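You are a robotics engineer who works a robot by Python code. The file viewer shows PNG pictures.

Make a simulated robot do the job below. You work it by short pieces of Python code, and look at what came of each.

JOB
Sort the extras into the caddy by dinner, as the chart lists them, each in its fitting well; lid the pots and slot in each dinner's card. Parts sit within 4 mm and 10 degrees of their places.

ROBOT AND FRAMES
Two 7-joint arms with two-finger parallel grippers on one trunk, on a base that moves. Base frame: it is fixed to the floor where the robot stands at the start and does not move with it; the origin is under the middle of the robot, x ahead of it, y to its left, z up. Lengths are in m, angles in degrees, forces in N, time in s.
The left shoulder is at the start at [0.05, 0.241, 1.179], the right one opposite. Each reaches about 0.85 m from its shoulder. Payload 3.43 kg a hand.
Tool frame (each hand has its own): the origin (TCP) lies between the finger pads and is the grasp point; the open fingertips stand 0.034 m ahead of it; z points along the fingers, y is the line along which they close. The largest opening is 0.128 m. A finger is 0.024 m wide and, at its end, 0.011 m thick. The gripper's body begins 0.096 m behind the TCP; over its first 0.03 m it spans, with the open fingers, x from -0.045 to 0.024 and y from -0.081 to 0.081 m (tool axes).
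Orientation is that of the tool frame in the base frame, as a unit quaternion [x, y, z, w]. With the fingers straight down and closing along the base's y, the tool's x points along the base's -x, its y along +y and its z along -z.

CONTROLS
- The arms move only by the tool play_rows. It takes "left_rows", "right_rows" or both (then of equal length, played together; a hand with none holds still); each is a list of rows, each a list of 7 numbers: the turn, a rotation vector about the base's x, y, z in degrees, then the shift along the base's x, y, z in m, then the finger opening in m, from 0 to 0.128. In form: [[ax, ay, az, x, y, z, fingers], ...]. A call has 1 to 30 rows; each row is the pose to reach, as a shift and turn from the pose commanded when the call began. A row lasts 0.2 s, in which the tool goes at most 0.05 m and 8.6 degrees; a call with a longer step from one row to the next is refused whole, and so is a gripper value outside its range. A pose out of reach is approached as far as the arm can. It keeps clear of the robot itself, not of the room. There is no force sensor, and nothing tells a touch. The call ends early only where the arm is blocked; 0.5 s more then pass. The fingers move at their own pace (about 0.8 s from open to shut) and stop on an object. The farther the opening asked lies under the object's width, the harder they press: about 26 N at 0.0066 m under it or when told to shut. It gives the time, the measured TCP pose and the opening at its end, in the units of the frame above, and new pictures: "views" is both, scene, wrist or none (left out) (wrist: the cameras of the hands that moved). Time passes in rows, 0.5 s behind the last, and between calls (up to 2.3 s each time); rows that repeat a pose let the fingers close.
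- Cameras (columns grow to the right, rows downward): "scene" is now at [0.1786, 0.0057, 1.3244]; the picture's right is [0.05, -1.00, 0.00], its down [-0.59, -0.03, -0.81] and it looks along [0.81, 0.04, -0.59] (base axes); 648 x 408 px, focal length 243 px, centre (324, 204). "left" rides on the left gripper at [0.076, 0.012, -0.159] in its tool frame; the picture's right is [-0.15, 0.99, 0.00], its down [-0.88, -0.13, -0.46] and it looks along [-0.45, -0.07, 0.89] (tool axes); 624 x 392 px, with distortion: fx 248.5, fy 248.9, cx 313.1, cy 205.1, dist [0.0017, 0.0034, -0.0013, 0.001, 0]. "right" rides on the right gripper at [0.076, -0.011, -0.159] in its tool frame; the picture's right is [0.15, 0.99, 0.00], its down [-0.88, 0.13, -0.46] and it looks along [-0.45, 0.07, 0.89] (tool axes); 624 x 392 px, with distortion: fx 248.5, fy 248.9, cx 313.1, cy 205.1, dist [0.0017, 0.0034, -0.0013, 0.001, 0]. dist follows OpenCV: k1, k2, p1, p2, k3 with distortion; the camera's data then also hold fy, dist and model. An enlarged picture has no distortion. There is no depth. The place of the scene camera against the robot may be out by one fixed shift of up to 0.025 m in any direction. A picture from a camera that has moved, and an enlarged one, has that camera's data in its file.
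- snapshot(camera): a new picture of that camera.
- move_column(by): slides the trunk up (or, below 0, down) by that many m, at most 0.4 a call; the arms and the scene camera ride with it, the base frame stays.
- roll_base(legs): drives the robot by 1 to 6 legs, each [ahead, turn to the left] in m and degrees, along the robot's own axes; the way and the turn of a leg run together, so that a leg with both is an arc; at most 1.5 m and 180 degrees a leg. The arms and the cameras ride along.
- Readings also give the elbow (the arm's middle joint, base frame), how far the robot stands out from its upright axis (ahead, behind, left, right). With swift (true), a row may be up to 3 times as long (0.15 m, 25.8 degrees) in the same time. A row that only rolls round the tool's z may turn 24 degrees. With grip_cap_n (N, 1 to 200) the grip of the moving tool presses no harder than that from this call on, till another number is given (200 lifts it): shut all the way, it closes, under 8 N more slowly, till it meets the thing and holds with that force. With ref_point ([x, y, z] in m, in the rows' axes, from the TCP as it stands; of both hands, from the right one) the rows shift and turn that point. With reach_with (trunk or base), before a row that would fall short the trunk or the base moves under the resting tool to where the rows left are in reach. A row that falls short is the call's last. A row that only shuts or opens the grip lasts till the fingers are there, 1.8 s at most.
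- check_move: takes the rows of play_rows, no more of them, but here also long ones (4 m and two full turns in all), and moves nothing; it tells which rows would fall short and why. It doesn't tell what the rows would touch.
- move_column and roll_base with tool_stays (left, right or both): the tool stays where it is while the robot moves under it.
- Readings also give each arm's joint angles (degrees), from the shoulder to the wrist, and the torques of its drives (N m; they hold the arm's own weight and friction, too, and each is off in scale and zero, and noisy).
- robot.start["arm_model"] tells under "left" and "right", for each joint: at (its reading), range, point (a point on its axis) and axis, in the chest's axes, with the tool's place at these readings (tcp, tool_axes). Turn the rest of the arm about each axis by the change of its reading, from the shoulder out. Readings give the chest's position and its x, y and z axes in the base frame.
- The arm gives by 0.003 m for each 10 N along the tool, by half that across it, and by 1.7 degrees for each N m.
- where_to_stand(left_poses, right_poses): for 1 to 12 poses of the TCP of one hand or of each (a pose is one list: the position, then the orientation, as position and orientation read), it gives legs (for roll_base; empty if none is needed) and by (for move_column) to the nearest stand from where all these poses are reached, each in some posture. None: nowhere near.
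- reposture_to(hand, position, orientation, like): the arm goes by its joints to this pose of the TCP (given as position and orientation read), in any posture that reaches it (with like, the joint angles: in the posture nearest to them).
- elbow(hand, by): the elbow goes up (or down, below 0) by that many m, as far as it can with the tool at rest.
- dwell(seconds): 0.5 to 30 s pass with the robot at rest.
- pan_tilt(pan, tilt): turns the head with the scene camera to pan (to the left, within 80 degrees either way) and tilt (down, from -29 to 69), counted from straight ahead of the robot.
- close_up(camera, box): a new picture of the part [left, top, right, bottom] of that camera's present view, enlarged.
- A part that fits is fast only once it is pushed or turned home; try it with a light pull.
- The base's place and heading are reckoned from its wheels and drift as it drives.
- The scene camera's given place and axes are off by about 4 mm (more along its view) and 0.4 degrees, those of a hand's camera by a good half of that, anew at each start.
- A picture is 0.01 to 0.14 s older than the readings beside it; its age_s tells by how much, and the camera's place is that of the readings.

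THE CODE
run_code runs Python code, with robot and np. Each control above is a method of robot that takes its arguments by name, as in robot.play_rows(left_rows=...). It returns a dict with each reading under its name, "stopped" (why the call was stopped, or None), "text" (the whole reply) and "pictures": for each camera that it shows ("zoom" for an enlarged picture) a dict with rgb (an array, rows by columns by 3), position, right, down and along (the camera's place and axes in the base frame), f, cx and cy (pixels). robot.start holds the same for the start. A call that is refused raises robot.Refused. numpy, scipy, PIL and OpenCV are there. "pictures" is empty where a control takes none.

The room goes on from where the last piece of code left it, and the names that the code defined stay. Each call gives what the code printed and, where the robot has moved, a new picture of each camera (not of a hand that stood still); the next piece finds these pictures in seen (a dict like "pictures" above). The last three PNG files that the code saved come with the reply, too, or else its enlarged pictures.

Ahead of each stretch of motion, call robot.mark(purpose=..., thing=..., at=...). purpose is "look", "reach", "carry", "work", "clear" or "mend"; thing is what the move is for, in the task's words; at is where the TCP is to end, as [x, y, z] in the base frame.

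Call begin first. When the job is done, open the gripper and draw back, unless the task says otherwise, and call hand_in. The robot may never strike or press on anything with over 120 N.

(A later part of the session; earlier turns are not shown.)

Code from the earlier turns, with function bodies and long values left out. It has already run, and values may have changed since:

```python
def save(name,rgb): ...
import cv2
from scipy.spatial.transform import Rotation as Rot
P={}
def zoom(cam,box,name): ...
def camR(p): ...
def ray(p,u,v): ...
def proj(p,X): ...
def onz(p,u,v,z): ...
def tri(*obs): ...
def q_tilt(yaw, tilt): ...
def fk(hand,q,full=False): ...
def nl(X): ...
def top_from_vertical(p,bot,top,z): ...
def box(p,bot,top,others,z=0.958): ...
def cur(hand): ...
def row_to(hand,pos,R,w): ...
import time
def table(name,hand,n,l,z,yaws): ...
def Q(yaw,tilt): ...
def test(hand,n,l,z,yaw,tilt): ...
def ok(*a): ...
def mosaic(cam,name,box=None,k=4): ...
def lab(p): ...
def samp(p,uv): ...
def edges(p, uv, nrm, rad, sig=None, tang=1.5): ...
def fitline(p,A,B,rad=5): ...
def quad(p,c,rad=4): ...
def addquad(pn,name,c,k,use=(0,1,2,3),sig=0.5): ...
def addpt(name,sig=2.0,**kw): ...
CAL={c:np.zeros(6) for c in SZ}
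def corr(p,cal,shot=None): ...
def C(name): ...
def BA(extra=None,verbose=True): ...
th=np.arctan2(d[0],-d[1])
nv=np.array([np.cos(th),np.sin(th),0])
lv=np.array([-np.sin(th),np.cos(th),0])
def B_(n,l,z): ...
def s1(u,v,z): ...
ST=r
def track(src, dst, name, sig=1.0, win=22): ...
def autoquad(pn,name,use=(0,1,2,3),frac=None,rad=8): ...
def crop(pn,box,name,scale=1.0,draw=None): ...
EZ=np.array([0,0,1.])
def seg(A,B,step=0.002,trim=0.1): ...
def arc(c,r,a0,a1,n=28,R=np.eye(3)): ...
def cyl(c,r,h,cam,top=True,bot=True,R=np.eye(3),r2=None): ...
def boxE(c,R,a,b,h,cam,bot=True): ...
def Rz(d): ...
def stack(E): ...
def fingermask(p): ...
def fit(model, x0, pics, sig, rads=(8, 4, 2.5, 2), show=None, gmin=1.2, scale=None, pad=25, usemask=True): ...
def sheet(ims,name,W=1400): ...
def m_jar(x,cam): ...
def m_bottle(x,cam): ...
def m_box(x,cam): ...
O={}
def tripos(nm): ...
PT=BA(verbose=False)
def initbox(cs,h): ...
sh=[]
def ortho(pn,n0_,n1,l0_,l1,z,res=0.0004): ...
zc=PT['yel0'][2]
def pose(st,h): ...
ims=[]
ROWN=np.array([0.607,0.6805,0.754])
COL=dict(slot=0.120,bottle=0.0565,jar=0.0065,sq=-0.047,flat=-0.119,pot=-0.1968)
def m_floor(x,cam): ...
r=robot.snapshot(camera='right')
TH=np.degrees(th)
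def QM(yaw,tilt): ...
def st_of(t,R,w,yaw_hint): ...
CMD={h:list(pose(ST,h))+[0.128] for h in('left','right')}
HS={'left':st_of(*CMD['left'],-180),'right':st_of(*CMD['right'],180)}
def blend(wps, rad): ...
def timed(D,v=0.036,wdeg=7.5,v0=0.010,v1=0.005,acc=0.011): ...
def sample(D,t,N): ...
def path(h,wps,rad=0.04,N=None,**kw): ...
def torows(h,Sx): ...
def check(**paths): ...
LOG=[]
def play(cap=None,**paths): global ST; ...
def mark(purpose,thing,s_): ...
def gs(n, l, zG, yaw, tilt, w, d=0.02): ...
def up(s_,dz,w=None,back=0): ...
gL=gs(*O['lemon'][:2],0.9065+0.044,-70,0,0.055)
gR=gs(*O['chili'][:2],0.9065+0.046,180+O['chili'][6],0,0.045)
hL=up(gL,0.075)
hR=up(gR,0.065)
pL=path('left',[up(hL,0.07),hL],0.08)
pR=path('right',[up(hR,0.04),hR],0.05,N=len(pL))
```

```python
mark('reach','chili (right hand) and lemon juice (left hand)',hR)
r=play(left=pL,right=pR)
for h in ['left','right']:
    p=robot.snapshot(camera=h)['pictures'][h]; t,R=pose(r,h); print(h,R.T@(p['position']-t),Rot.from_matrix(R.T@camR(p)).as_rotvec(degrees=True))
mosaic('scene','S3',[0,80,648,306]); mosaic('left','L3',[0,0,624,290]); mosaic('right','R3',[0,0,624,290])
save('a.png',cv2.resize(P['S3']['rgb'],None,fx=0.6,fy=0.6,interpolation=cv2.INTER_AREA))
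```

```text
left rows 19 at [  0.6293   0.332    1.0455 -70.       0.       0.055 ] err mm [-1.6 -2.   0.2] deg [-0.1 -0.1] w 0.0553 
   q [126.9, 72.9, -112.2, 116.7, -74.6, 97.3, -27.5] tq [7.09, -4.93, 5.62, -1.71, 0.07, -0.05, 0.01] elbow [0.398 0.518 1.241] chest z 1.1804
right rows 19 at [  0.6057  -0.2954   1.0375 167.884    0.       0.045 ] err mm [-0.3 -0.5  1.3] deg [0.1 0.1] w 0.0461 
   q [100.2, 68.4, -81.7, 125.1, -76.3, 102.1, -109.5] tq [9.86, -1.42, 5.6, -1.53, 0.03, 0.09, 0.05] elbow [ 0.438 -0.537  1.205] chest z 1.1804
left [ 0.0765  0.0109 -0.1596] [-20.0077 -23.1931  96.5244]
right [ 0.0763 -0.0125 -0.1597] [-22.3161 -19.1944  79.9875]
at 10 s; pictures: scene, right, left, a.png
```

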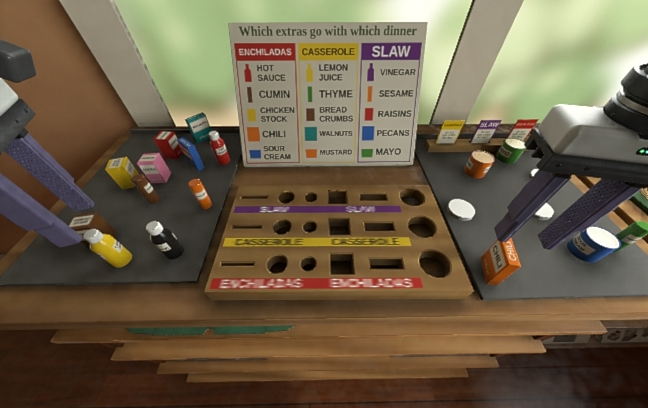

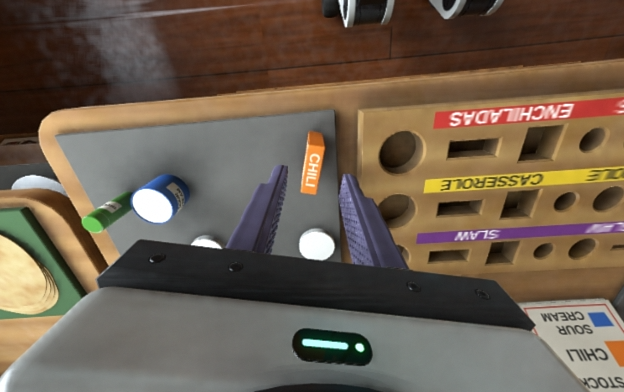

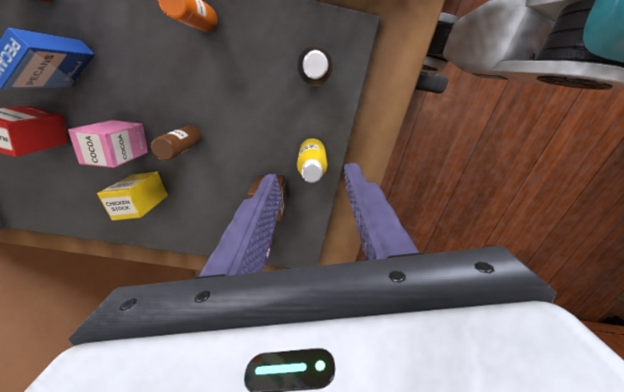

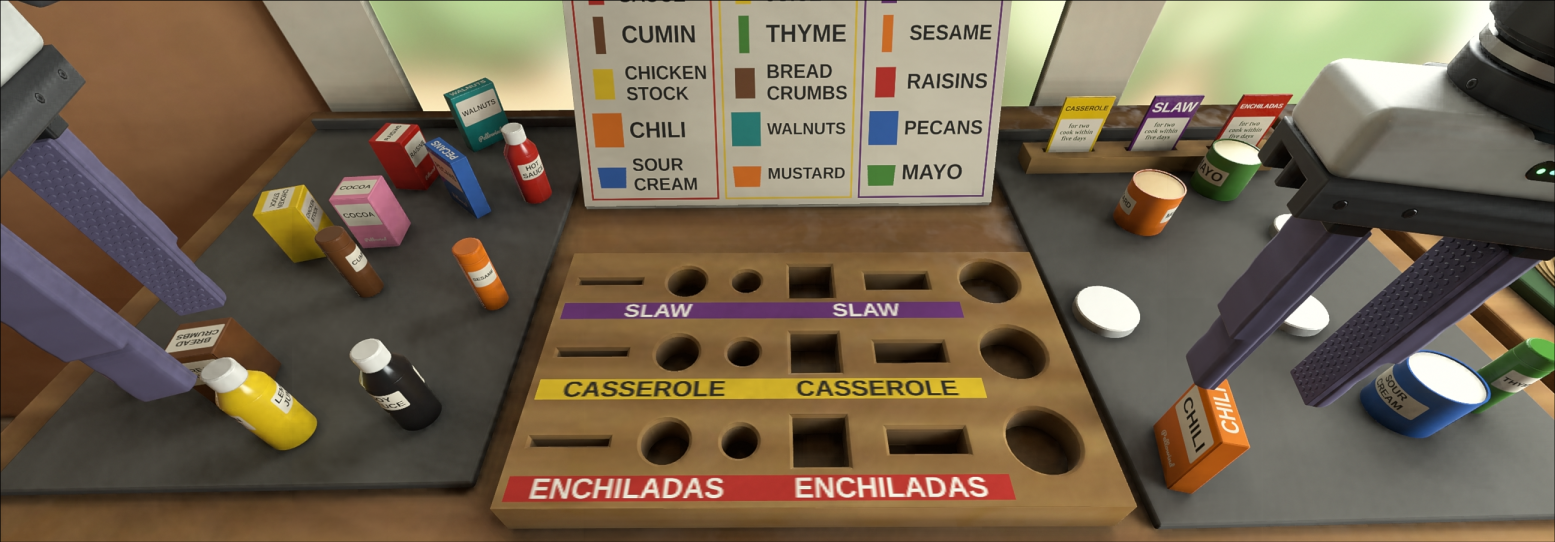

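```python
V={}; PRI={}
def par(k,x,s): V[k]=np.array(x,float); PRI[k]=(np.array(x,float),np.broadcast_to(np.array(s,float),np.shape(x)).copy())
par('cal_scene',np.zeros(6),[.012]*3+[.005]*3); V['cal_scene']=CAL['scene'].copy()
for h in('left','right'): par('cal_'+h,np.zeros(6),[.002]*3+[.003]*3); V['cal_'+h]=CAL[h].copy()
par('mnt_left',[0.0768,0.0113,-0.1598,*np.radians([-20.0,-23.30,96.46])],[.0003]*3+[.0007]*3)
par('mnt_right',[0.0768,-0.0116,-0.1596,*np.radians([-22.39,-19.23,79.98])],[.0003]*3+[.0007]*3)
par('fing',[0.0003,0.012,0.034],[.0006,.0004,.0002])
q=np.array([nl(PT[f'{s_}{i}']) for s_ in('red','yel','pur') for i in range(4)]).reshape(3,4,3)
par('cad',[q[0,:2,0].mean(),q[:,[0,3],1].mean(),zc,0],[.01,.01,.01,.01])
par('strip',[0.0737,0.017,0.319],[.003]*3)
par('zm',[0.9065],[.01])
par('d_jar',[0.011,0.0635,0.0012],[.001,.002,.0005]); par('d_bottle',[0.015,0.0775,0.0095,0.0007],[.001,.002,.001,.0005]); par('d_sq',[0.033,0.058],[.001,.002]); par('d_flat',[0.0487,0.015,0.066],[.001,.001,.002])
par('d_pot',[0.0225,0.023,0.045,0.0005],[.001,.001,.002,.0005]); par('d_lid',[0.025,0.009],[.001,.001])
KIND=dict(sesame='jar',cumin='jar',thyme='jar',soy='bottle',lemon='bottle',vinegar='bottle',hot='bottle',bread='sq',stock='sq',cocoa='sq',raisin='sq',pecan='flat',walnut='flat',chili='flat',sour='pot',mustard='pot',mayo='pot',lid1='lid',lid2='lid',lid3='lid')
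for nm,k in KIND.items(): par('o_'+nm,[*O[nm][:2],np.radians(O[nm][6]) if k in('sq','flat') else 0],[.01,.01,.2])
def shape(k,c,R,cam,V=V):
    d=V['d_'+k]; ez=R[:,2]
    if k=='jar': return cyl(c+ez*d[2],d[0],d[1],cam,R=R)
    if k=='bottle': return cyl(c+ez*d[3],d[0],0.052,cam,top=False,R=R)+cyl(c+ez*(d[3]+d[1]-0.011),d[2],0.011,cam,bot=False,R=R)
    if k=='sq': return boxE(c,R,d[0],d[0],d[1],cam)
    if k=='flat': return boxE(c,R,d[0],d[1],d[2],cam)
    if k=='pot': return cyl(c+ez*d[3],d[0],d[2]-d[3],cam,R=R,r2=d[1])
    if k=='lid': return cyl(c,d[0],d[1],cam,R=R)
    if k=='card': return boxE(c,R,d[0],d[1],d[2],cam)
def cadpt(dn,dl,dz=0):
    c=V['cad']; return B_(*c[:3])+Rz(TH+np.degrees(c[3]))@np.array([dn,dl,dz])
def camof(pn): p=P[pn]; return corr({k:p[k] for k in('position','right','down','along','f','cx','cy')},V['cal_'+p['cam']],V['shot_'+pn])
def toolof(pn):
    p=P[pn]; c=corr({k:p[k] for k in('position','right','down','along')},np.zeros(6),V['shot_'+pn]); m=V['mnt_'+p['cam']]
    R=np.array([c['right'],c['down'],c['along']]).T@Rot.from_rotvec(m[3:]).as_matrix().T; return c['position']-R@m[:3],R
def feat(pn,f,cam):
    if f=='strips':
        s_=V['strip']; E=[]
        for i in range(3):
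            c=[cadpt(i*s_[0]+a_,-b_) for a_,b_ in[(0,0),(0,s_[2]),(s_[1],s_[2]),(s_[1],0)]]
            for j in range(4):
                if j%2: E.append(tuple(x[::2] for x in seg(c[j],c[(j+1)%4],trim=0.2)))
                else: m=(c[j]+c[j+1])/2; E+=[seg(c[j],m,trim=0.04),seg(m,c[j+1],trim=0.04)]
        return E
    if f=='fingers':
        t,R=toolof(pn); g=V['fing']; w=V['w_'+pn][0]/2+g[0]; E=[]
        for sg in(-1,1):
            T=lambda x,y,z:t+R@np.array([x,sg*y,z])
            E+=[seg(T(-g[1],w,0.008),T(-g[1],w,g[2])),seg(T(g[1],w,0.008),T(g[1],w,g[2])),seg(T(-g[1],w,g[2]),T(g[1],w,g[2])),tuple(x[::2] for x in seg(T(g[1],w+.0005,g[2]),T(g[1],w+.003,g[2])))]
        return E
    if f.startswith('held_'):
        t,R=toolof(HELDPIC[pn]); x=V[f]; nm=f.split('_')[1]
        return shape(KIND[nm],t+R@x[:3],R@HELD0[f]@Rot.from_rotvec(x[3:]).as_matrix(),cam)
    o=V['o_'+f]; return shape(KIND[f],B_(o[0],o[1],V['zm'][0]),Rz(TH+np.degrees(o[2])),cam)
HELDPIC={};HELD0={}
def deps(pn,f):
    cm=P[pn]['cam']; d=['cal_'+cm,'shot_'+pn]
    if f=='strips': return d+['cad','strip']
    if f=='fingers': return d+['mnt_'+cm,'fing','w_'+pn]
    if f.startswith('held_'): return list(dict.fromkeys(d+[f,'shot_'+HELDPIC[pn]]))
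    return d+['o_'+f,'zm','d_'+KIND[f]]
TERMS={}
def register(pn):
    p=P[pn]; lab(p); fingermask(p)
    if 'shot_'+pn not in V:
        par('shot_'+pn,np.zeros(6),[.0005]*3+[.0007]*3)
        if p['cam']!='scene': par('w_'+pn,[p['state'][p['cam']+'_width']],[.0004])
def bodymask(p,uv):
    if p['cam']=='scene': return np.zeros(len(uv),bool)
    x=(uv[:,0]-p['cx'])/p['f']*248.5+313.1; y=(uv[:,1]-p['cy'])/p['f']*248.5+205.1
    return y>(286-(x-116)*0.105-4 if p['cam']=='left' else 239+(x-139)*0.113-4)
def measure(pn,f,rad):
    p=P[pn]; c=camof(pn); X,T=stack(feat(pn,f,c['position'])); uv=proj(c,X); t=proj(c,X+T*1e-4)-uv; t/=np.linalg.norm(t,axis=1)[:,None]+1e-12; n=np.c_[-t[:,1],t[:,0]]
    H,W=p['rgb'].shape[:2]; ins=(uv[:,0]>14)&(uv[:,0]<W-14)&(uv[:,1]>14)&(uv[:,1]<H-14)&(((X-c['position'])@c['along'])>0.03)
    uv=np.where(ins[:,None],uv,20.); o,g=edges(p,uv,n,rad*p['f']/1000); w=np.clip((g-1.0)/3,0,1)*ins; tgt=uv+o[:,None]*n
    if f!='fingers':
        w=w*~bodymask(p,tgt)
        if 'vinegar' not in f:
            ij=np.clip(tgt,0,[W-1,H-1]).astype(int); w=w*(1-p['fm'][ij[:,1],ij[:,0]])
    TERMS[pn,f]=(tgt,n,w,c['position'].copy()); return (w>0.2).sum()
def resid(pn,f):
    tgt,n,w,cp=TERMS[pn,f]; c=camof(pn); X=stack(feat(pn,f,cp))[0]
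    if len(X)!=len(tgt): return None
    return ((proj(c,X)-tgt)*n).sum(1)*1000/P[pn]['f']
def solve(keys,free=None,rads=(6,3,2),iters=3,remeasure=None):
    for rad in rads:
        for k in (keys if remeasure is None else remeasure): measure(*k,rad)
        names=list(dict.fromkeys(d for k in keys for d in deps(*k) if free is None or free(d))); ix={};n_=0
        for nm in names: ix[nm]=np.arange(n_,n_+len(V[nm])); n_+=len(V[nm])
        Js={}
        for k in keys:
            e=resid(*k)
            if e is None: measure(*k,rad); e=resid(*k)
            cols=[];J=[]
            for d in deps(*k):
                if d not in ix: continue
                for j in range(len(V[d])):
                    V[d][j]+=1e-6; e2=resid(*k); V[d][j]-=1e-6; J.append((e2-e)/1e-6 if e2 is not None else 0*e); cols.append(ix[d][j])
            if cols: Js[k]=(e,np.array(J).T,np.array(cols))
        dx=np.zeros(n_)
        for it in range(12):
            A=np.zeros((n_,n_)); b=np.zeros(n_)
            for nm in names:
                x0,s_=PRI[nm]; A[ix[nm],ix[nm]]+=1/s_**2; b[ix[nm]]+=(x0-V[nm])/s_**2
            for k,(e,J,cols) in Js.items():
                sg={'strips':0.8,'fingers':2.5}.get(k[1],1.8); ee=e+J@dx[cols]; fs=max(0.7,rad/2.5*0.8**it)
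                W=TERMS[k][2]/(1+(ee/fs)**2)/sg**2; A[np.ix_(cols,cols)]+=J.T@(W[:,None]*J); b[cols]-=J.T@(W*e)
            dx=np.linalg.solve(A,b)
        for nm in names: V[nm]+=dx[ix[nm]]
    sd=np.sqrt(np.diag(np.linalg.inv(A))); return {nm:sd[ix[nm]] for nm in names}
def quality(keys):
    out=[]
    for k in keys:
        e=resid(*k); w=TERMS[k][2]>0.2
        if e is not None and w.sum(): out.append(f"{k[0]}:{k[1]} {w.sum()} {np.median(np.abs(e[w])):.1f}")
    return ' | '.join(out)
def overlay(pn,fs,size=260,pad=25,gamma=0.8):
    c=dict(P[pn]); c.update(camof(pn)); Xs=[stack(feat(pn,f,c['position']))[0] if isinstance(f,str) else f for f in fs]; uv=proj(c,np.vstack(Xs)); lo=uv.min(0)-pad; hi=uv.max(0)+pad
    H,W=c['rgb'].shape[:2]; lo=np.clip(lo,0,[W-20,H-20]); hi=np.clip(hi,lo+20,[W,H])
    im=crop(c,[*lo,*hi],None,size/max(hi-lo),Xs); return np.clip(255*(im/255.)**gamma,0,255).astype(np.uint8)
def C(name):
    register(name); c=dict(P[name]); c.update(camof(name)); return c
KEYS=[]
for pn,fs in {'S1':'strips','L1':'strips fingers','R1':'strips fingers','L2':'strips fingers lemon soy vinegar bread stock cumin lid1 lid2','R2':'strips fingers soy sesame cumin cocoa sour thyme chili lid1',
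   'S2':'strips chili lid2 lid3 sour mayo','S3':'strips lemon soy sesame cumin cocoa stock raisin pecan walnut hot mustard lid1',
   'L3':'fingers lemon soy sesame cumin cocoa stock raisin pecan','R3':'strips fingers chili sour thyme lid1'}.items():
    register(pn); KEYS+=[(pn,f) for f in fs.split()]
t0=time.time(); sd=solve(KEYS,rads=(9,6,3,2)); print(time.time()-t0)
def rep(ks,sd):
    for k in ks: print(k,(V[k]*1000).round(1),'sd',(sd[k]*1000).round(1) if k in sd else '')
rep([k for k in V if k[:2] not in('o_','w_')],sd); print(quality(KEYS))
sheet([overlay(pn,[f],200) for pn,f in KEYS if pn in('L3','R3') and f!='strips'],'fit.png')
```

```text
2.6116745471954346
cal_scene [ 5.  16.4  8.4 -1.5  1.5  1.2] sd [0.5 0.6 0.7 0.7 0.8 0.8]
cal_left [ 1.1 -0.5  2.   0.9 -0.1 -6.7] sd [0.3 0.4 0.7 0.9 0.8 0.8]
cal_right [-0.9  0.4 -4.9  2.   0.8  1.3] sd [0.3 0.4 0.7 0.8 0.7 0.8]
mnt_left [  76.7   11.6 -159.8 -349.3 -406.5 1683.5] sd [0.3 0.2 0.3 0.7 0.7 0.7]
mnt_right [  76.8  -11.7 -159.6 -390.7 -335.7 1395.9] sd [0.3 0.3 0.3 0.7 0.7 0.7]
fing [ 0.2 11.8 34. ] sd [0.2 0.1 0.2]
cad [564.2 151.8 932.5   2.4] sd [0.3 0.3 0.8 0.9]
strip [ 74.   17.  320.1] sd [0.1 0.  0.4]
zm [905.4] sd [0.9]
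d_jar [10.9 63.7  1.2] sd [0.  0.2 0.2]
d_bottle [15.  77.6  9.5  1.2] sd [0.1 0.2 0.  0.3]
d_sq [33.4 57.6] sd [0.1 0.2]
d_flat [49.5 15.4 65.6] sd [0.2 0.1 0.2]
d_pot [23.1 22.9 45.6  0.7] sd [0.1 0.1 0.4 0.4]
d_lid [25.4  8.6] sd [0.1 0.2]
shot_S1 [ 0.1 -0.1 -0.  -0.  -0.1 -0. ] sd [0.3 0.4 0.3 0.6 0.6 0.5]
shot_L1 [-0.1  0.1 -0.4  0.1  0.3  0.3] sd [0.4 0.4 0.3 0.6 0.6 0.5]
shot_R1 [-0.4 -0.2  0.1 -0.4 -0.1  0.5] sd [0.3 0.3 0.3 0.6 0.6 0.5]
shot_L2 [-0.1 -0.5 -0.2 -0.2 -0.2 -0.2] sd [0.3 0.4 0.3 0.6 0.6 0.4]
shot_R2 [ 0.2 -0.1  0.5 -0.3  0.5 -0.6] sd [0.3 0.3 0.3 0.5 0.6 0.4]
shot_S2 [-0.1 -0.  -0.   0.2  0.   0. ] sd [0.3 0.3 0.3 0.5 0.6 0.5]
shot_S3 [-0.   0.1  0.  -0.2  0.1 -0.1] sd [0.3 0.3 0.3 0.5 0.6 0.5]
shot_L3 [ 0.4  0.2  0.3  0.1 -0.5  0.1] sd [0.4 0.4 0.3 0.6 0.6 0.5]
shot_R3 [ 0.1  0.5 -0.3  0.8 -0.4 -0. ] sd [0.3 0.3 0.3 0.5 0.6 0.4]
S1:strips 180 0.1 | L1:strips 165 0.1 | L1:fingers 84 0.5 | R1:strips 150 0.1 | R1:fingers 84 0.4 | L2:strips 173 0.1 | L2:fingers 84 0.5 | L2:lemon 82 0.2 | L2:soy 79 0.4 | L2:vinegar 85 0.2 | L2:bread 101 0.7 | L2:stock 106 0.3 | L2:cumin 62 0.3 | L2:lid1 66 0.2 | L2:lid2 62 0.2 | R2:strips 155 0.1 | R2:fingers 84 0.3 | R2:soy 83 0.4 | R2:sesame 45 0.2 | R2:cumin 31 0.4 | R2:sour 64 0.6 | R2:thyme 56 0.7 | R2:chili 91 0.6 | R2:lid1 66 0.2 | S2:strips 180 0.1 | S2:chili 108 0.4 | S2:lid2 58 0.3 | S2:lid3 58 0.3 | S2:sour 66 0.4 | S2:mayo 66 0.4 | S3:strips 180 0.1 | S3:lemon 87 0.2 | S3:soy 82 0.4 | S3:sesame 66 0.3 | S3:cumin 62 0.5 | S3:cocoa 108 0.2 | S3:stock 90 0.2 | S3:raisin 100 0.5 | S3:pecan 104 0.4 | S3:walnut 103 0.3 | S3:hot 90 0.3 | S3:mustard 66 0.4 | S3:lid1 65 0.3 | L3:fingers 82 0.9 | L3:lemon 82 0.2 | L3:soy 28 0.1 | L3:sesame 39 0.5 | L3:cumin 58 0.4 | L3:cocoa 95 0.2 | L3:stock 97 0.2 | L3:raisin 60 0.3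 | L3:pecan 37 0.9 | R3:strips 120 0.1 | R3:fingers 84 1.0 | R3:chili 108 0.5 | R3:sour 63 0.4 | R3:thyme 49 0.5 | R3:lid1 56 0.2
at 10 s; pictures: fit.png
```

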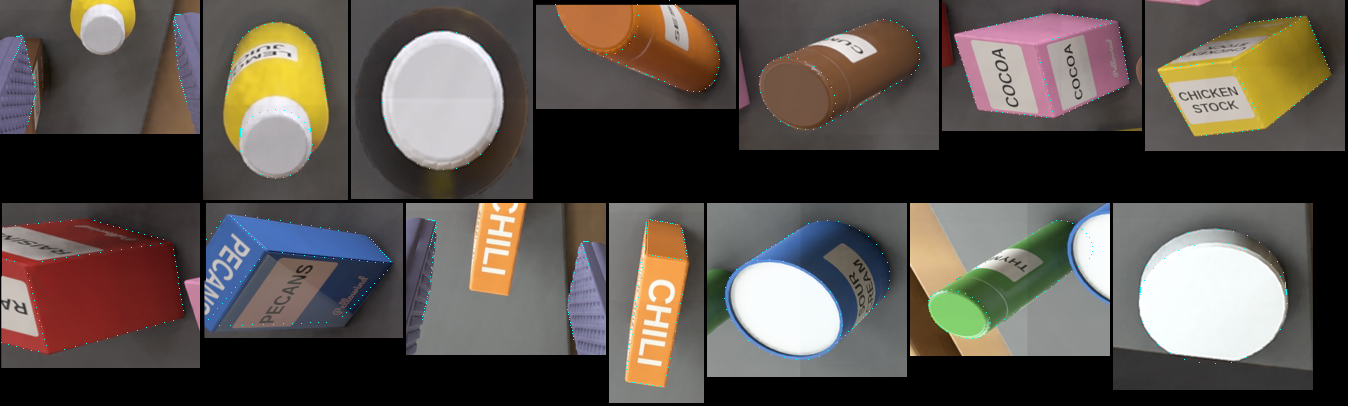

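```python
WK=['slot','bottle','jar','sq','flat','pot']
def rect(c,a,b):
    R=Rz(TH+np.degrees(V['cad'][3])); cs=[c+R@np.array([sa*a/2,sb*b/2,0]) for sa,sb in[(-1,-1),(1,-1),(1,1),(-1,1)]]
    return [seg(cs[i],cs[(i+1)%4]) for i in range(4)]
WELL={}; sh=[]
for k,sz in [('slot',(.010,.056)),('bottle',(.037,)),('jar',(.029,)),('sq',(.04,.04)),('flat',(.022,.056)),('pot',(.053,))]:
    def m(x,cam):
        E=[]
        for i in range(3):
            c=cadpt(x[0]+i*V['strip'][0],x[1]); E+=rect(c,x[2],x[3]) if len(sz)==2 else [arc(c,x[2]/2,0,6.2,40)]
        return E
    x,q=fit(m,[0.607-0.5646,COL[k]-0.1522,*sz],['S3','S2','R2','R3','L2'],[.002,.002]+[.001]*len(sz),rads=(3,2,1.5),gmin=0.3); WELL[k]=x; print(k,(x*1000).round(1),q)
    sh.append(overlay('S3',[stack(m(x,None))[0][:len(stack(m(x,None))[0])//3]],230,12,0.6))
sheet(sh,'fit.png')
def true_state(pn):
    h=P[pn]['cam']; t,R=toolof(pn); s_=st_of(t,R,V['w_'+pn][0],HS[h][3]); 
    e=Rot.from_matrix(Rz(-TH)@R@CMD[h][1].T@Rz(TH)).as_rotvec(degrees=True)
    print(h,'true-cmd mm',((s_-HS[h])[:3]*1000).round(1),'rot(n,l,z) deg',e.round(2)); return t,R
true_state('L3'); true_state('R3')
for nm in KIND: print(nm,V['o_'+nm][:2],np.degrees(V['o_'+nm][2]).round(1),(sd['o_'+nm][:2]*1000).round(1))
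```

```text
slot [ 41.8 -33.4   8.5  53.7] [0.74, 0.83, 0.6, 0.02, 0.65]
bottle [ 41.7 -97.   34.5] [0.55, 0.56, 0.21, 0.31, 0.68]
jar [  41.7 -146.9   26.7] [0.55, 0.57, 0.23, 0.36, 0.74]
sq [  41.8 -200.    39.4   40.5] [0.9, 0.85, 0.6, 0.78, 0.61]
flat [  41.8 -272.1   21.4   56.6] [0.88, 0.87, 0.88, 0.58, 0.4]
pot [  41.8 -350.5   51.1] [0.6, 0.5, 0.56, 0.24, 0.62]
left true-cmd mm [-0.7 -1.7  0.2] rot(n,l,z) deg [-0.03  0.27 -0.17]
right true-cmd mm [-0.1 -0.8  1. ] rot(n,l,z) deg [0.16 0.14 0.09]
sesame [0.7551 0.2261] -0.0 [0.4 0.4]
cumin [0.7698 0.3419] 0.0 [0.5 0.6]
thyme [ 0.6519 -0.5398] 0.0 [0.7 0.8]
soy [0.6431 0.2459] -0.0 [0.4 0.4]
lemon [0.6281 0.3317] -0.0 [0.4 0.5]
vinegar [0.6738 0.4673] 0.0 [0.5 0.7]
hot [0.9038 0.2306] -0.0 [0.8 0.6]
bread [0.6695 0.3889] 9.8 [0.5 0.6]
stock [0.8243 0.4183] 18.8 [0.6 0.7]
cocoa [0.8412 0.3589] 4.8 [0.6 0.6]
raisin [0.9299 0.3642] -4.3 [0.7 0.7]
pecan [0.889  0.2925] 45.1 [0.6 0.6]
walnut [1.004  0.3123] -41.2 [0.9 0.7]
chili [ 0.606  -0.2977] -13.0 [0.5 0.5]
sour [ 0.6441 -0.4829] -0.0 [0.6 0.8]
mustard [ 0.8612 -0.3795] -0.0 [0.9 0.8]
mayo [ 0.9141 -0.4817] 0.0 [1. 1.]
lid1 [ 0.7392 -0.2996] -0.0 [0.5 0.5]
lid2 [ 0.7404 -0.4581] -0.0 [0.6 0.7]
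lid3 [ 0.8359 -0.5253] 0.0 [0.8 0.9]
at 10 s; pictures: fit.png
```

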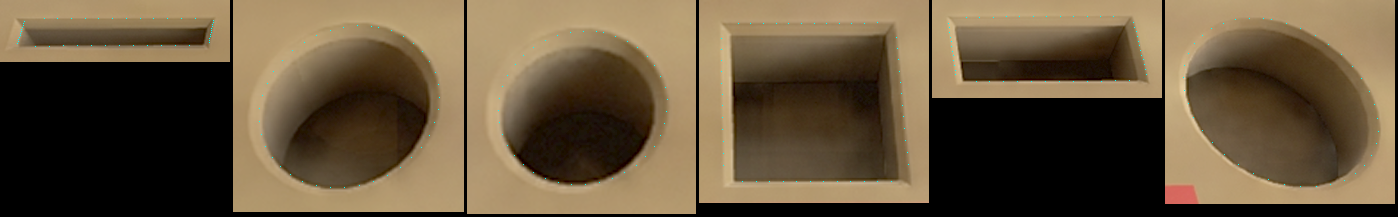

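```python
sh=[]
for k,sz,l0_ in [('slot',(.0095,.056),-.0325),('bottle',(.037,),-.0963),('jar',(.029,),-.1463),('sq',(.0403,.0403),-.2),('flat',(.0223,.0563),-.272),('pot',(.053,),-.3503)]:
    def m(x,cam):
        E=[]
        for i in range(3):
            c=cadpt(x[0]+i*V['strip'][0],x[1]); c2=c-EZ*x[3]
            if len(sz)==2: E+=rect(c,x[4],x[5])+rect(c2,x[4]-2*x[2],x[5]-2*x[2])
            else: E+=[arc(c,x[4]/2,0,6.2,40),arc(c2,x[4]/2-x[2],0,6.2,40)]
        return E
    x,q=fit(m,[0.0418,l0_,0.0027,0.0025,*sz],['S3','S2','R2','R3','L2'],[.002,.002,.0005,.0005]+[.0005]*len(sz),rads=(1.7,1.2,1.2),gmin=0.1); WELL[k]=x; print(k,(x*1000).round(1),q)
    X=stack(m(x,None))[0]; sh.append(overlay('S3',[X[:len(X)//3]],230,12,0.6))
sheet(sh,'fit.png')
def m_floor(x,cam):
    E=[]
    for i in range(3):
        c=cadpt(WELL['pot'][0]+i*V['strip'][0],WELL['pot'][1],-x[0]); a=np.arctan2(*(c-cam)[[1,0]]); E.append(arc(c,WELL['pot'][4]/2-WELL['pot'][2],a-.9,a+.9,20))
    return E
for pn in ['R2','R3','S3']: print(fit(m_floor,[0.023],[pn],[.005],gmin=0.2,rads=(4,3,2)))
```

```text
slot [ 41.6 -32.5   1.8   2.3   8.9  55.5] [0.85, 0.84, 0.6, 0.13, 0.86]
bottle [ 41.6 -96.1   1.9   2.4  35.9] [0.82, 0.81, 0.5, 0.55, 0.93]
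jar [  41.6 -146.1    1.8    2.4   27.8] [0.85, 0.82, 0.4, 0.63, 0.89]
sq [  41.6 -200.1    1.9    2.4   40.    40.3] [0.89, 0.89, 0.66, 0.92, 0.83]
flat [  41.5 -272.1    1.9    2.3   22.1   56.3] [0.9, 0.87, 0.86, 0.92, 0.79]
pot [  41.5 -350.3    1.7    2.4   51.5] [0.85, 0.74, 0.82, 0.5, 0.72]
(array([0.024]), [0.68])
(array([0.0242]), [0.58])
(array([0.0241]), [0.25])
at 10 s; pictures: fit.png
```

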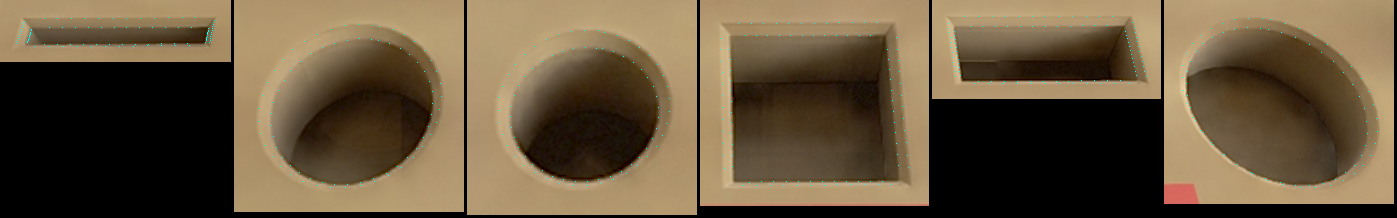

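```python
for k in ['sq','flat','bottle','jar','slot']:
    def mf(x,cam):
        W=WELL[k]; c=cadpt(W[0],W[1],-x[0])
        if len(W)==6: return [rect(c,W[4]-2*W[2],W[5]-2*W[2])[1]]
        a=np.arctan2(*(c-cam)[[1,0]]); return [arc(c,W[4]/2-W[2],a-.7,a+.7,20)]
    print(k,[fit(mf,[0.024],[pn],[.005],gmin=0.1,rads=(5,3,2)) for pn in ['S3','R3','L2']])
ERR={'left':np.zeros(5),'right':np.zeros(5)}
def upd_err(pn):
    h=P[pn]['cam']; t,R=true_state(pn); s_=st_of(t,R,0,HS[h][3]); ERR[h]=(s_-HS[h])[:5]
def aim(h,s_): s2=np.array(s_,float); s2[:5]-=ERR[h]; return s2
def grip_rows(s_,w): s2=np.array(s_,float); s2[5]=w; return s2[None]
def ostate(nm,hG,yaw,tilt,w,d=0.02):
    o=V['o_'+nm]; return gs(o[0],o[1],V['zm'][0]+hG,yaw,tilt,w,d)
upd_err('R3'); upd_err('L3')
g=aim('right',ostate('chili',0.046,180+np.degrees(V['o_chili'][2]),0,0.032))
p_=path('right',[g]); p_=np.vstack([p_,p_[-1:],grip_rows(g,0.006)]); print(len(p_),check(right=p_))
mark('reach','chili',g); r=play(right=p_)
mosaic('right','R4',[230,110,386,306]); mosaic('scene','S4',[420,190,582,292])
```

```text
sq [(array([0.0238]), [0.42]), (array([0.0229]), [0.17]), (array([0.0231]), [0.42])]
flat [(array([0.0251]), [0.25]), (array([0.0234]), [0.58]), (array([0.0237]), [0.75])]
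bottle [(array([0.0237]), [0.45]), (array([0.0241]), [0.05]), (array([0.0067]), [1.0])]
jar [(array([0.0176]), [0.35]), (array([0.0239]), [0.2]), (array([0.0219]), [0.65])]
slot [(array([0.0239]), [0.0]), (array([0.024]), [0.0]), (array([0.0424]), [1.0])]
right true-cmd mm [-0.1 -0.8  1. ] rot(n,l,z) deg [0.16 0.14 0.09]
left true-cmd mm [-0.7 -1.7  0.2] rot(n,l,z) deg [-0.03  0.27 -0.17]
7 every row is in reach
right rows 7 at [  0.6061  -0.2969   0.9704 166.9032  -0.1699   0.006 ] err mm [-1.1 -0.6  0.8] deg [ 0.2 -0. ] w 0.0149 
   q [91.9, 70.5, -87.2, 128.4, -86.7, 93.0, -109.1] tq [9.47, -0.24, 5.68, -0.1, 0.05, 0.03, 0.03] elbow [ 0.428 -0.542  1.192] chest z 1.1837
at 12 s; pictures: scene, right, 500_zoom.png, 501_zoom.png, 503_zoom.png
```

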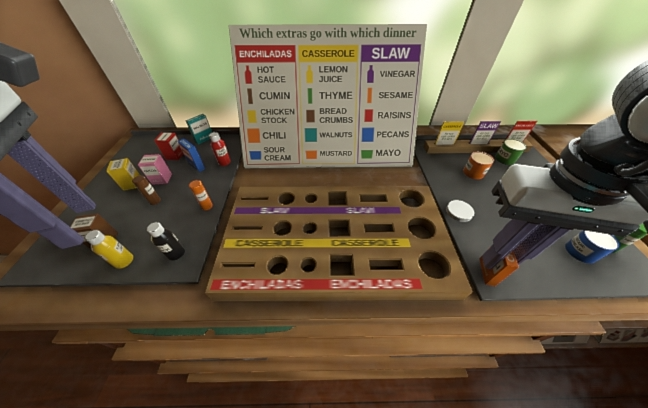

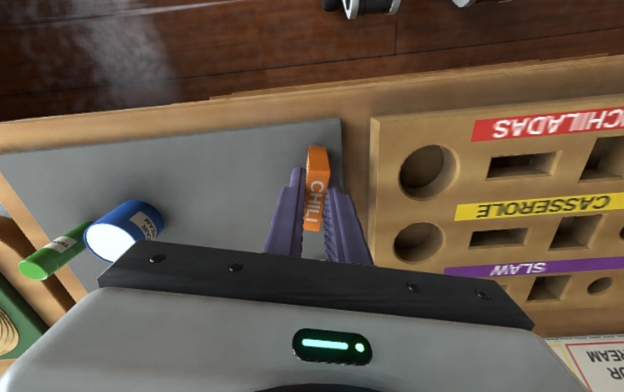

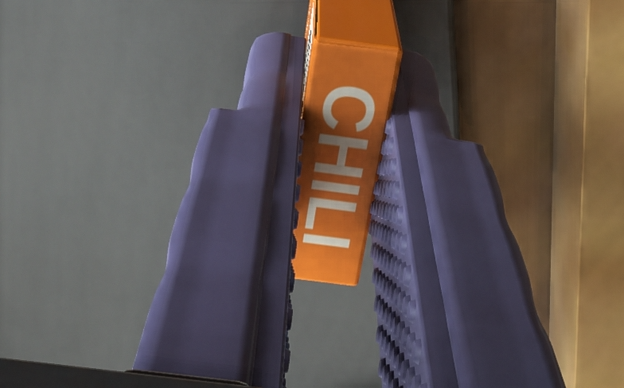

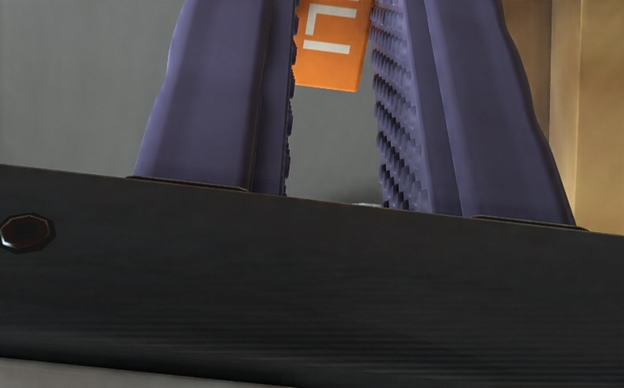

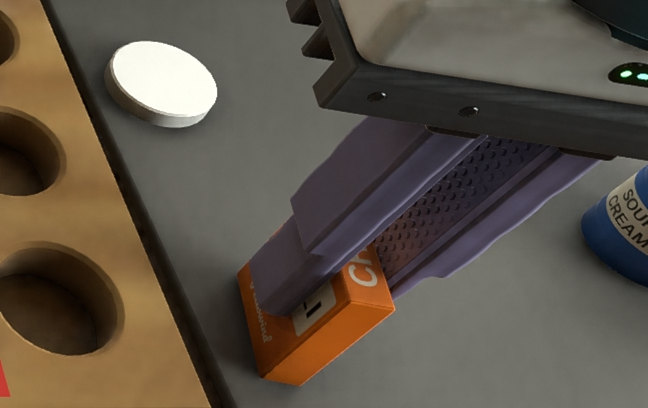

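```python
ROW=dict(hot=0,cumin=0,stock=0,chili=0,sour=0,lemon=1,thyme=1,bread=1,walnut=1,mustard=1,vinegar=2,sesame=2,raisin=2,pecan=2,mayo=2)
NAME=dict(hot='hot sauce',cumin='cumin',stock='chicken stock',chili='chili',sour='sour cream',lemon='lemon juice',thyme='thyme',bread='bread crumbs',walnut='walnuts',mustard='mustard',vinegar='vinegar',sesame='sesame',raisin='raisins',pecan='pecans',mayo='mayo')
def well(k,row,dz=0): return cadpt(WELL[k][0]+row*V['strip'][0],WELL[k][1],dz)
def hold(nm,hp,sp=None,sig=(.002,.0004,.0007),show=True):
    register(hp); t,R=toolof(hp); o=V['o_'+nm]; f='held_'+nm
    x=R.T@(B_(o[0],o[1],V['zm'][0])-t); HELD0[f]=R.T@Rz(TH+np.degrees(o[2])); print('by map',(x*1000).round(1))
    if abs(x[1])<0.004: x[1]=0
    par(f,[*x,0,0,0],[*sig,.008,.008,.015]); return refit_held(nm,hp,sp,strips=False,show=show)
def refit_held(nm,hp,sp=None,strips=True,show=True,extra=()):
    f='held_'+nm; keys=[]
    for pn in [hp,sp]:
        if pn: register(pn); HELDPIC[pn]=hp; keys.append((pn,f)); keys+=[(pn,'strips')] if strips else []
    keys+=list(extra); fr={f,'shot_'+hp}|({'shot_'+sp} if sp else set())
    sd=solve(keys,free=lambda d:d in fr,rads=(8,5,3,2)); x=V[f]
    print(f,(x[:3]*1000).round(1),'sd',(sd[f][:3]*1000).round(1),'rot',np.degrees(x[3:]).round(1),quality(keys))
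    if show: sheet([overlay(pn,[f],300) for pn in [hp,sp] if pn],'fit.png')
def item_pose(nm,t,R):
    f='held_'+nm; x=V[f]; return t+R@x[:3],R@HELD0[f]@Rot.from_rotvec(x[3:]).as_matrix()
def pstate(nm,tgt,yaw,tilt,w):
    k=KIND[nm]
    for it in range(3):
        R=QM(yaw,tilt); c,Ro=item_pose(nm,np.zeros(3),R); hd=Rz(TH+yaw)[:,0]
        tilt+=np.degrees(np.arcsin(Ro[:,2]@hd))
        if k in('sq','flat','card'):
            a_=np.degrees(np.arctan2(Ro[1,0],Ro[0,0]))-TH-np.degrees(V['cad'][3]); yaw-=(a_+45)%90-45
    R=QM(yaw,tilt); c,Ro=item_pose(nm,np.zeros(3),R); return np.r_[nl(tgt-c),yaw,tilt,w]
def over(nm,hp,tgt):
    c,Ro=item_pose(nm,*toolof(hp)); a_=np.degrees(np.arctan2(Ro[1,0],Ro[0,0]))-TH-np.degrees(V['cad'][3])
    print(nm,'bottom minus target mm',(nl(c-tgt)*1000).round(1),'lean deg',np.degrees(nl(Ro[:,2])[:2]).round(1),'yaw',round((a_+45)%90-45,1))
hold('chili','R4','S4'); upd_err('R4')
e=aim('right',pstate('chili',well('flat',0,0.009),90,0,0.006)); s0=HS['right']
p_=path('right',[up(s0,0.06),up(e,0.025),e],[0.03,0.02]); print(len(p_),check(right=p_),e)
```

```text
by map [-1.  -0.  64.7]
held_chili [-1.  -0.  64.4] sd [0.2 0.1 0.4] rot [ 0.  -0.3  0.3] R4:held_chili 80 0.3 | S4:held_chili 80 0.5
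right true-cmd mm [-1.1 -0.5 -0.6] rot(n,l,z) deg [0.14 0.01 0.22]
15 every row is in reach [ 0.6075 -0.119   1.0065 89.7813  0.1571  0.006 ]
at 12 s; pictures: scene, fit.png
```

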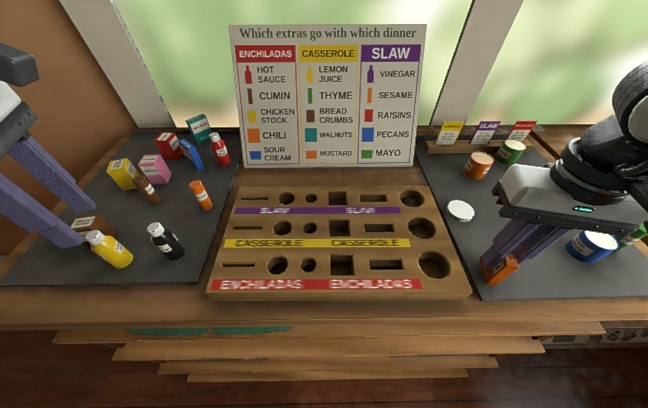

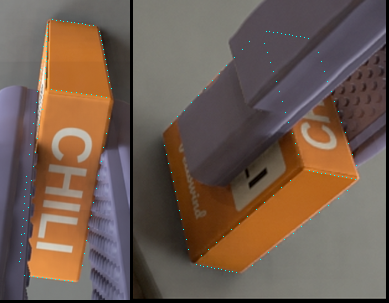

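```python
mark('carry','chili',e); r=play(right=p_)
CNT=[5]
def shots(h,hbox=(0,0,624,290),sbox=(190,170,500,310)):
    i=CNT[0]; CNT[0]+=1; hp=h[0].upper()+str(i); sp='S'+str(i)
    mosaic(h,hp,list(hbox)); register(hp)
    if sbox is None: return hp,None
    mosaic('scene',sp,list(sbox)); register(sp); return hp,sp
hp,sp=shots('right')
refit_held('chili',hp,sp,show=False); over('chili',hp,well('flat',0)); rep(['shot_'+hp,'shot_'+sp],{})
KEYS=[k for k in KEYS]+[(hp,'strips'),(sp,'strips'),(hp,'held_chili'),(sp,'held_chili')]
sd=solve(KEYS,rads=(3,2)); rep(['cal_scene','cal_left','cal_right','cad','zm','shot_'+hp,'shot_'+sp,'held_chili'],sd); over('chili',hp,well('flat',0)); upd_err(hp)
def wellpts(k,row):
    W=WELL[k]; c=well(k,row); return stack(rect(c,W[4],W[5]) if len(W)==6 else [arc(c,W[4]/2,0,6.2,40)])[0]
sheet([overlay(pn,['held_chili',wellpts('flat',0)],400) for pn in (hp,sp)],'fit.png')
```

```text
right rows 15 at [ 0.6075 -0.119   1.0065 89.7813  0.1571  0.006 ] err mm [-2.  -0.9  0.5] deg [0.1 0.2] w 0.0149 
   q [100.2, 35.5, -89.5, 121.5, -79.6, 90.8, -3.8] tq [12.15, -0.31, 5.94, -1.25, 0.0, 0.01, 0.04] elbow [ 0.564 -0.421  1.233] chest z 1.1848
held_chili [-0.9 -0.1 64.6] sd [0.1 0.1 0.3] rot [-0.1  0.1  0.1] R5:held_chili 69 0.3 | R5:strips 89 0.1 | S5:held_chili 74 0.3 | S5:strips 158 0.1
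chili bottom minus target mm [0.3 1.  9.2] lean deg [ 0.2 -0.6] yaw -0.2
shot_R5 [ 0.1  1.3 -0.3  0.7 -0.1 -0.3] sd 
shot_S5 [ 0.   0.  -0.   0.1  0.1  0.1] sd 
cal_scene [ 5.1 16.3  8.1 -1.6  1.8  1.7] sd [0.4 0.5 0.6 0.6 0.8 0.7]
cal_left [ 1.1 -0.6  1.9  1.  -0.4 -6.3] sd [0.3 0.4 0.6 0.8 0.7 0.8]
cal_right [-0.9  0.1 -5.2  2.2  0.6  1.9] sd [0.3 0.3 0.5 0.7 0.7 0.7]
cad [564.1 151.5 932.8   1.8] sd [0.3 0.3 0.6 0.8]
zm [905.8] sd [0.7]
shot_R5 [-0.1  0.8 -0.2  0.4  0.  -0.3] sd [0.3 0.3 0.3 0.6 0.6 0.5]
shot_S5 [-0.   0.  -0.   0.1  0.   0. ] sd [0.3 0.3 0.3 0.6 0.6 0.5]
held_chili [-0.7 -0.1 64.4 -1.4  0.6  2.3] sd [0.3 0.2 0.5 2.5 3.3 4.6]
chili bottom minus target mm [0.3 1.1 9.2] lean deg [ 0.2 -0.6] yaw -0.2
right true-cmd mm [-1.  -0.2 -0.1] rot(n,l,z) deg [0.28 0.02 0.14]
at 16 s; pictures: scene, right, fit.png
```

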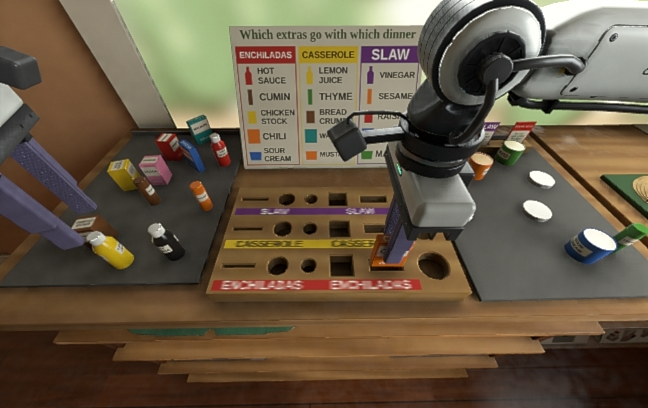

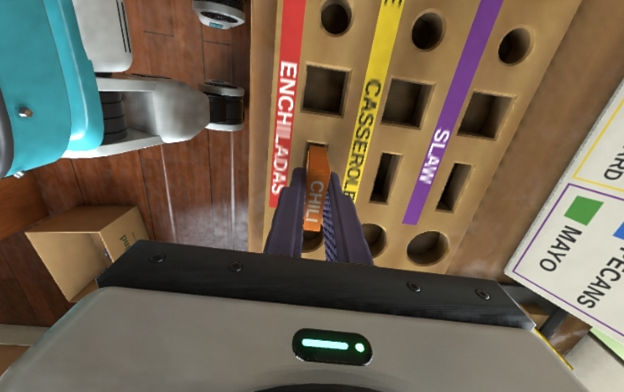

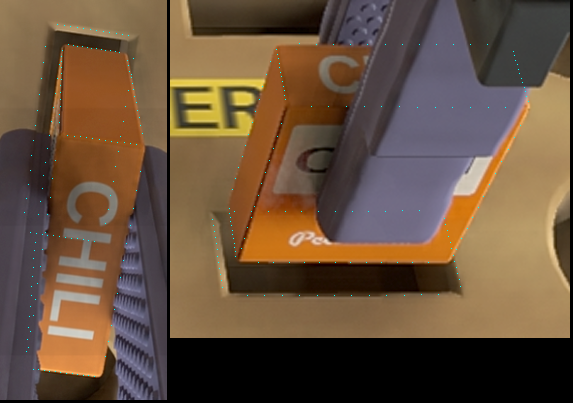

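```python
DEPTH=0.024
def insert(h,nm,k=None,row=None,extra=0.0):
    s0=HS[h]; k=k or KIND[nm]; row=ROW[nm] if row is None else row
    e=aim(h,pstate(nm,well(k,row,-DEPTH+0.0002-extra),s0[3],s0[4],s0[5])); m=e.copy(); m[2]=s0[2]-0.005
    p_=path(h,[m,e],0.002,v=0.008,v0=0.004,v1=0.004,acc=0.004); mark('carry',NAME[nm],e); r=play(**{h:p_})
    dz=LOG[-1][2][2]-e[2]-ERR[h][2]
    if dz>0.003: raise RuntimeError(f'sits high by {dz}')
    return e
def release(h,nm,w,dz,back=0):
    s0=HS[h].copy(); s0[5]=w; e=up(s0,dz,back=back); HS0=HS[h].copy()
    p_=np.vstack([s0[None],path(h,[e],v1=0.012,v0=0.008)]); p_[:,5]=w; mark('clear',NAME[nm],e); return play(**{h:p_})
insert('right','chili'); release('right','chili',0.030,0.055)
def reach_path(h,nm,hG,yaw,tilt,w,wclose,zt=1.035,app=0.045,d=0.02,rad=(0.05,0.03),tiltapp=0.5):
    g=aim(h,ostate(nm,hG,yaw,tilt,w,d)); s0=HS[h]
    a_=up(g,0,back=0); v=-nl(QM(yaw,tilt*tiltapp)[:,2]); a_[:3]+=v*(max(zt,g[2]+app)-g[2])/v[2]
    p_=path(h,[a_,g],rad[1]); return g,np.vstack([p_,p_[-1:],grip_rows(g,wclose)])
g,p_=reach_path('right','sour',0.0425,85,0,0.064,0.037,zt=1.04); print(len(p_),check(right=p_)); print(p_.round(3))
```

```text
right rows 5 at [ 0.6072 -0.1194  0.9735 89.9688 -0.4389  0.006 ] err mm [-1.7 -1.   0.9] deg [-0. -0.] w 0.0149 
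   q [97.0, 35.1, -92.4, 122.1, -84.3, 88.8, -3.1] tq [12.62, -0.88, 5.95, -0.63, 0.01, 0.01, 0.1] elbow [ 0.568 -0.419  1.215] chest z 1.1848
right rows 5 at [ 0.6072 -0.1194  1.0285 89.9688 -0.4389  0.03  ] err mm [-1.3 -1.4  2.2] deg [-0.  0.] w 0.0299 
   q [103.0, 34.8, -87.7, 120.1, -76.0, 93.4, -4.0] tq [11.95, -0.28, 6.21, -1.36, 0.04, 0.07, 0.03] elbow [ 0.567 -0.417  1.246] chest z 1.1857
17 every row is in reach
[[ 0.609 -0.135  1.029 89.75  -0.432  0.031]
 [ 0.611 -0.161  1.03  89.389 -0.421  0.034]
 [ 0.615 -0.195  1.031 88.909 -0.406  0.037]
 [ 0.619 -0.23   1.032 88.417 -0.39   0.04 ]
 [ 0.622 -0.265  1.033 87.925 -0.375  0.044]
 [ 0.626 -0.3    1.034 87.433 -0.359  0.047]
 [ 0.629 -0.335  1.035 86.941 -0.344  0.05 ]
 [ 0.633 -0.37   1.036 86.449 -0.329  0.053]
 [ 0.636 -0.405  1.038 85.957 -0.313  0.057]
 [ 0.64  -0.44   1.039 85.465 -0.298  0.06 ]
 [ 0.643 -0.472  1.035 85.012 -0.283  0.063]
 [ 0.644 -0.483  1.011 84.86  -0.279  0.064]
 [ 0.644 -0.483  0.991 84.86  -0.279  0.064]
 [ 0.644 -0.483  0.976 84.86  -0.279  0.064]
 [ 0.644 -0.483  0.968 84.86  -0.279  0.064]
 [ 0.644 -0.483  0.968 84.86  -0.279  0.064]
 [ 0.644 -0.483  0.968 84.86  -0.279  0.037]]
at 19 s; pictures: scene, right
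```

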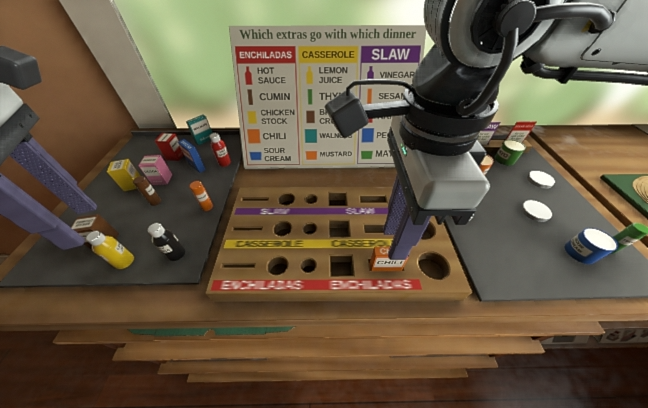

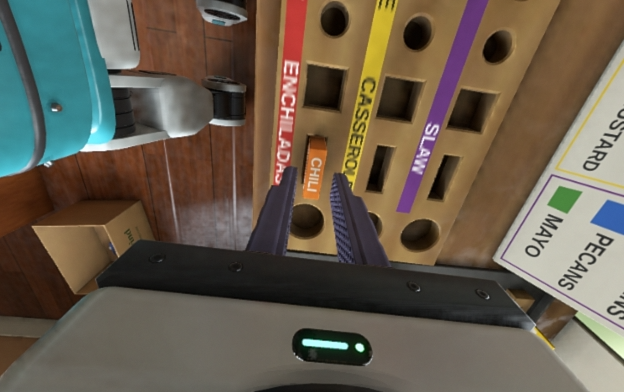

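```python
def timed(D,v=0.036,wdeg=7.5,v0=0.010,v1=0.005,acc=0.011,dec=0.0042):
    ds=np.maximum(np.linalg.norm(np.diff(D[:,:3],axis=0),axis=1),np.hypot(np.diff(D[:,3]),np.diff(D[:,4]))*v/wdeg)+1e-9
    s_=np.r_[0,np.cumsum(ds)]; sm=(s_[1:]+s_[:-1])/2
    sp=np.minimum(v,np.minimum(np.sqrt(v0**2+2*acc*sm),np.sqrt(v1**2+2*dec*(s_[-1]-sm))))
    return np.r_[0,np.cumsum(ds/sp)]
def go(h,p_,purpose,thing,cap=None):
    t=check(**{h:p_})
    if not t.startswith('every'): raise RuntimeError(t)
    mark(purpose,thing,p_[-1]); return play(cap=cap,**{h:p_})
def sbox_of(X,w=162,hh=102):
    u=proj(ST['pictures']['scene'] if 'scene' in ST.get('pictures',{}) else dict(C('S3'),f=243.1,cx=324,cy=204),X)[0]
    x0=int(np.clip(u[0]-w/2,0,648-w)); y0=int(np.clip(u[1]-hh/2,0,408-hh)); return (x0,y0,x0+w,y0+hh)
def grasped(h,nm,**kw):
    o=V['o_'+nm]; hp,sp=shots(h,(235,112,391,302),sbox_of(B_(o[0],o[1],0.935))); hold(nm,hp,sp,**kw); upd_err(hp); return hp,sp
g,p_=reach_path('right','sour',0.0425,85,0,0.064,0.037,zt=1.035)
go('right',p_,'reach','sour cream pot'); hp,sp=grasped('right','sour')
```

```text
right rows 18 at [ 0.6445 -0.4825  0.9684 84.8599 -0.2787  0.037 ] err mm [-0.7 -1.7 -0. ] deg [ 0.2 -0.3] w 0.0449 
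   q [90.3, 84.8, -86.7, 104.2, -89.6, 93.6, -65.5] tq [8.21, -0.23, 6.7, 0.27, 0.03, 0.02, 0.08] elbow [ 0.353 -0.565  1.184] chest z 1.1854
by map [ 1.  -0.1 62.6]
held_sour [ 0.3  0.1 62.7] sd [0.2 0.1 0.4] rot [-0.1  0.2  0. ] R6:held_sour 51 0.3 | S6:held_sour 44 0.4
right true-cmd mm [-0.6 -0.6  0. ] rot(n,l,z) deg [-0.2   0.06  0.06]
at 23 s; pictures: scene, right, fit.png
```

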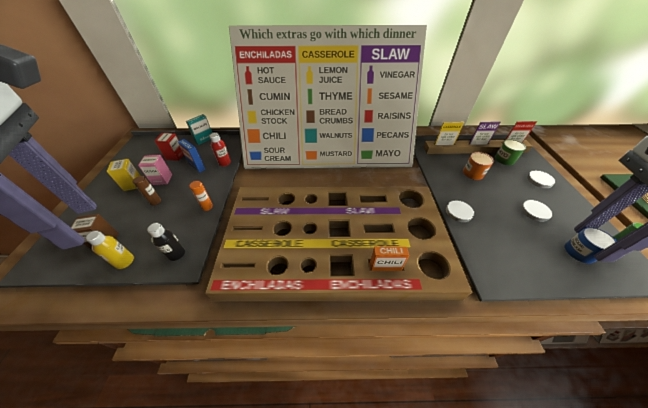

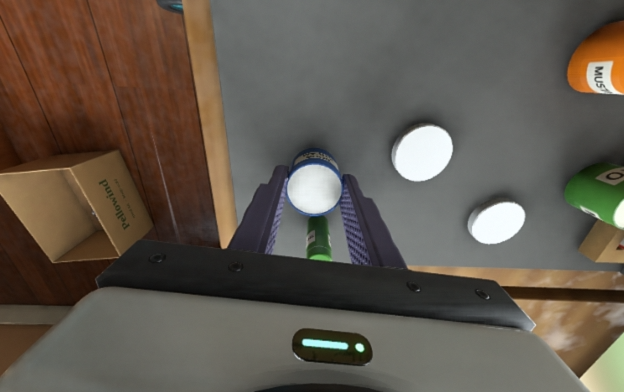

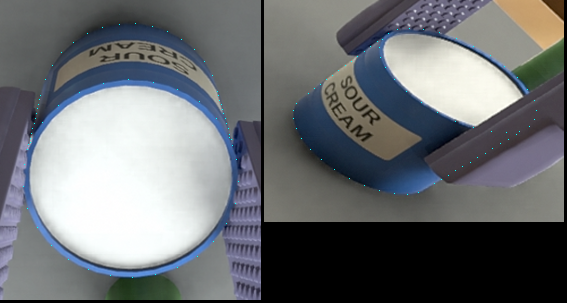

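```python
hp,_=shots('right',(235,0,624,290),None); KEYS+=[(hp,f) for f in('lid2','lid3','mayo','mustard')]
def carry_path(h,nm,yaw,tilt,lift,k=None,row=None,hov=0.009,zin=None,rad=(0.03,0.02),back=0,via=[]):
    s0=HS[h]; k=k or KIND[nm]; row=ROW[nm] if row is None else row
    e=aim(h,pstate(nm,well(k,row,hov),yaw,tilt,s0[5])); a_=up(s0,lift,back=back); b_=e.copy(); b_[2]=a_[2] if zin is None else e[2]+zin
    return path(h,[a_]+list(via)+[b_,e],[rad[0]]+[0.06]*len(via)+[rad[1]])
def at_well(h,nm,k=None,row=None):
    k=k or KIND[nm]; row=ROW[nm] if row is None else row
    hp,sp=shots(h); refit_held(nm,hp,sp,show=False); over(nm,hp,well(k,row)); upd_err(hp); rep(['shot_'+hp],{})
    sheet([overlay(pn,['held_'+nm,wellpts(k,row)],300) for pn in (hp,sp)],'fit.png'); return hp,sp
go('right',carry_path('right','sour',85,0,0.06,zin=0.025),'carry','sour cream pot'); hp,sp=at_well('right','sour')
```

```text
right rows 14 at [ 0.6068 -0.1979  1.0045 84.9391 -0.2066  0.037 ] err mm [-0.7 -0.6  0.8] deg [-0.  -0.2] w 0.0449 
   q [94.2, 50.6, -83.1, 126.5, -81.9, 96.8, -8.4] tq [11.74, 0.42, 5.98, -0.28, -0.03, -0.07, -0.01] elbow [ 0.517 -0.484  1.205] chest z 1.1863
held_sour [ 0.3  0.1 62.5] sd [0.2 0.1 0.3] rot [-0.1  0.2  0. ] R8:held_sour 50 0.3 | R8:strips 64 0.1 | S8:held_sour 35 0.4 | S8:strips 180 0.1
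sour bottom minus target mm [0.3 0.9 9.1] lean deg [ 0.1 -0.1] yaw -0.1
right true-cmd mm [-0.3  0.1 -0.1] rot(n,l,z) deg [-0.05  0.   -0.01]
shot_R8 [ 0.1  1.3  0.4  0.6  0.1 -0. ] sd
at 27 s; pictures: scene, right, fit.png
```

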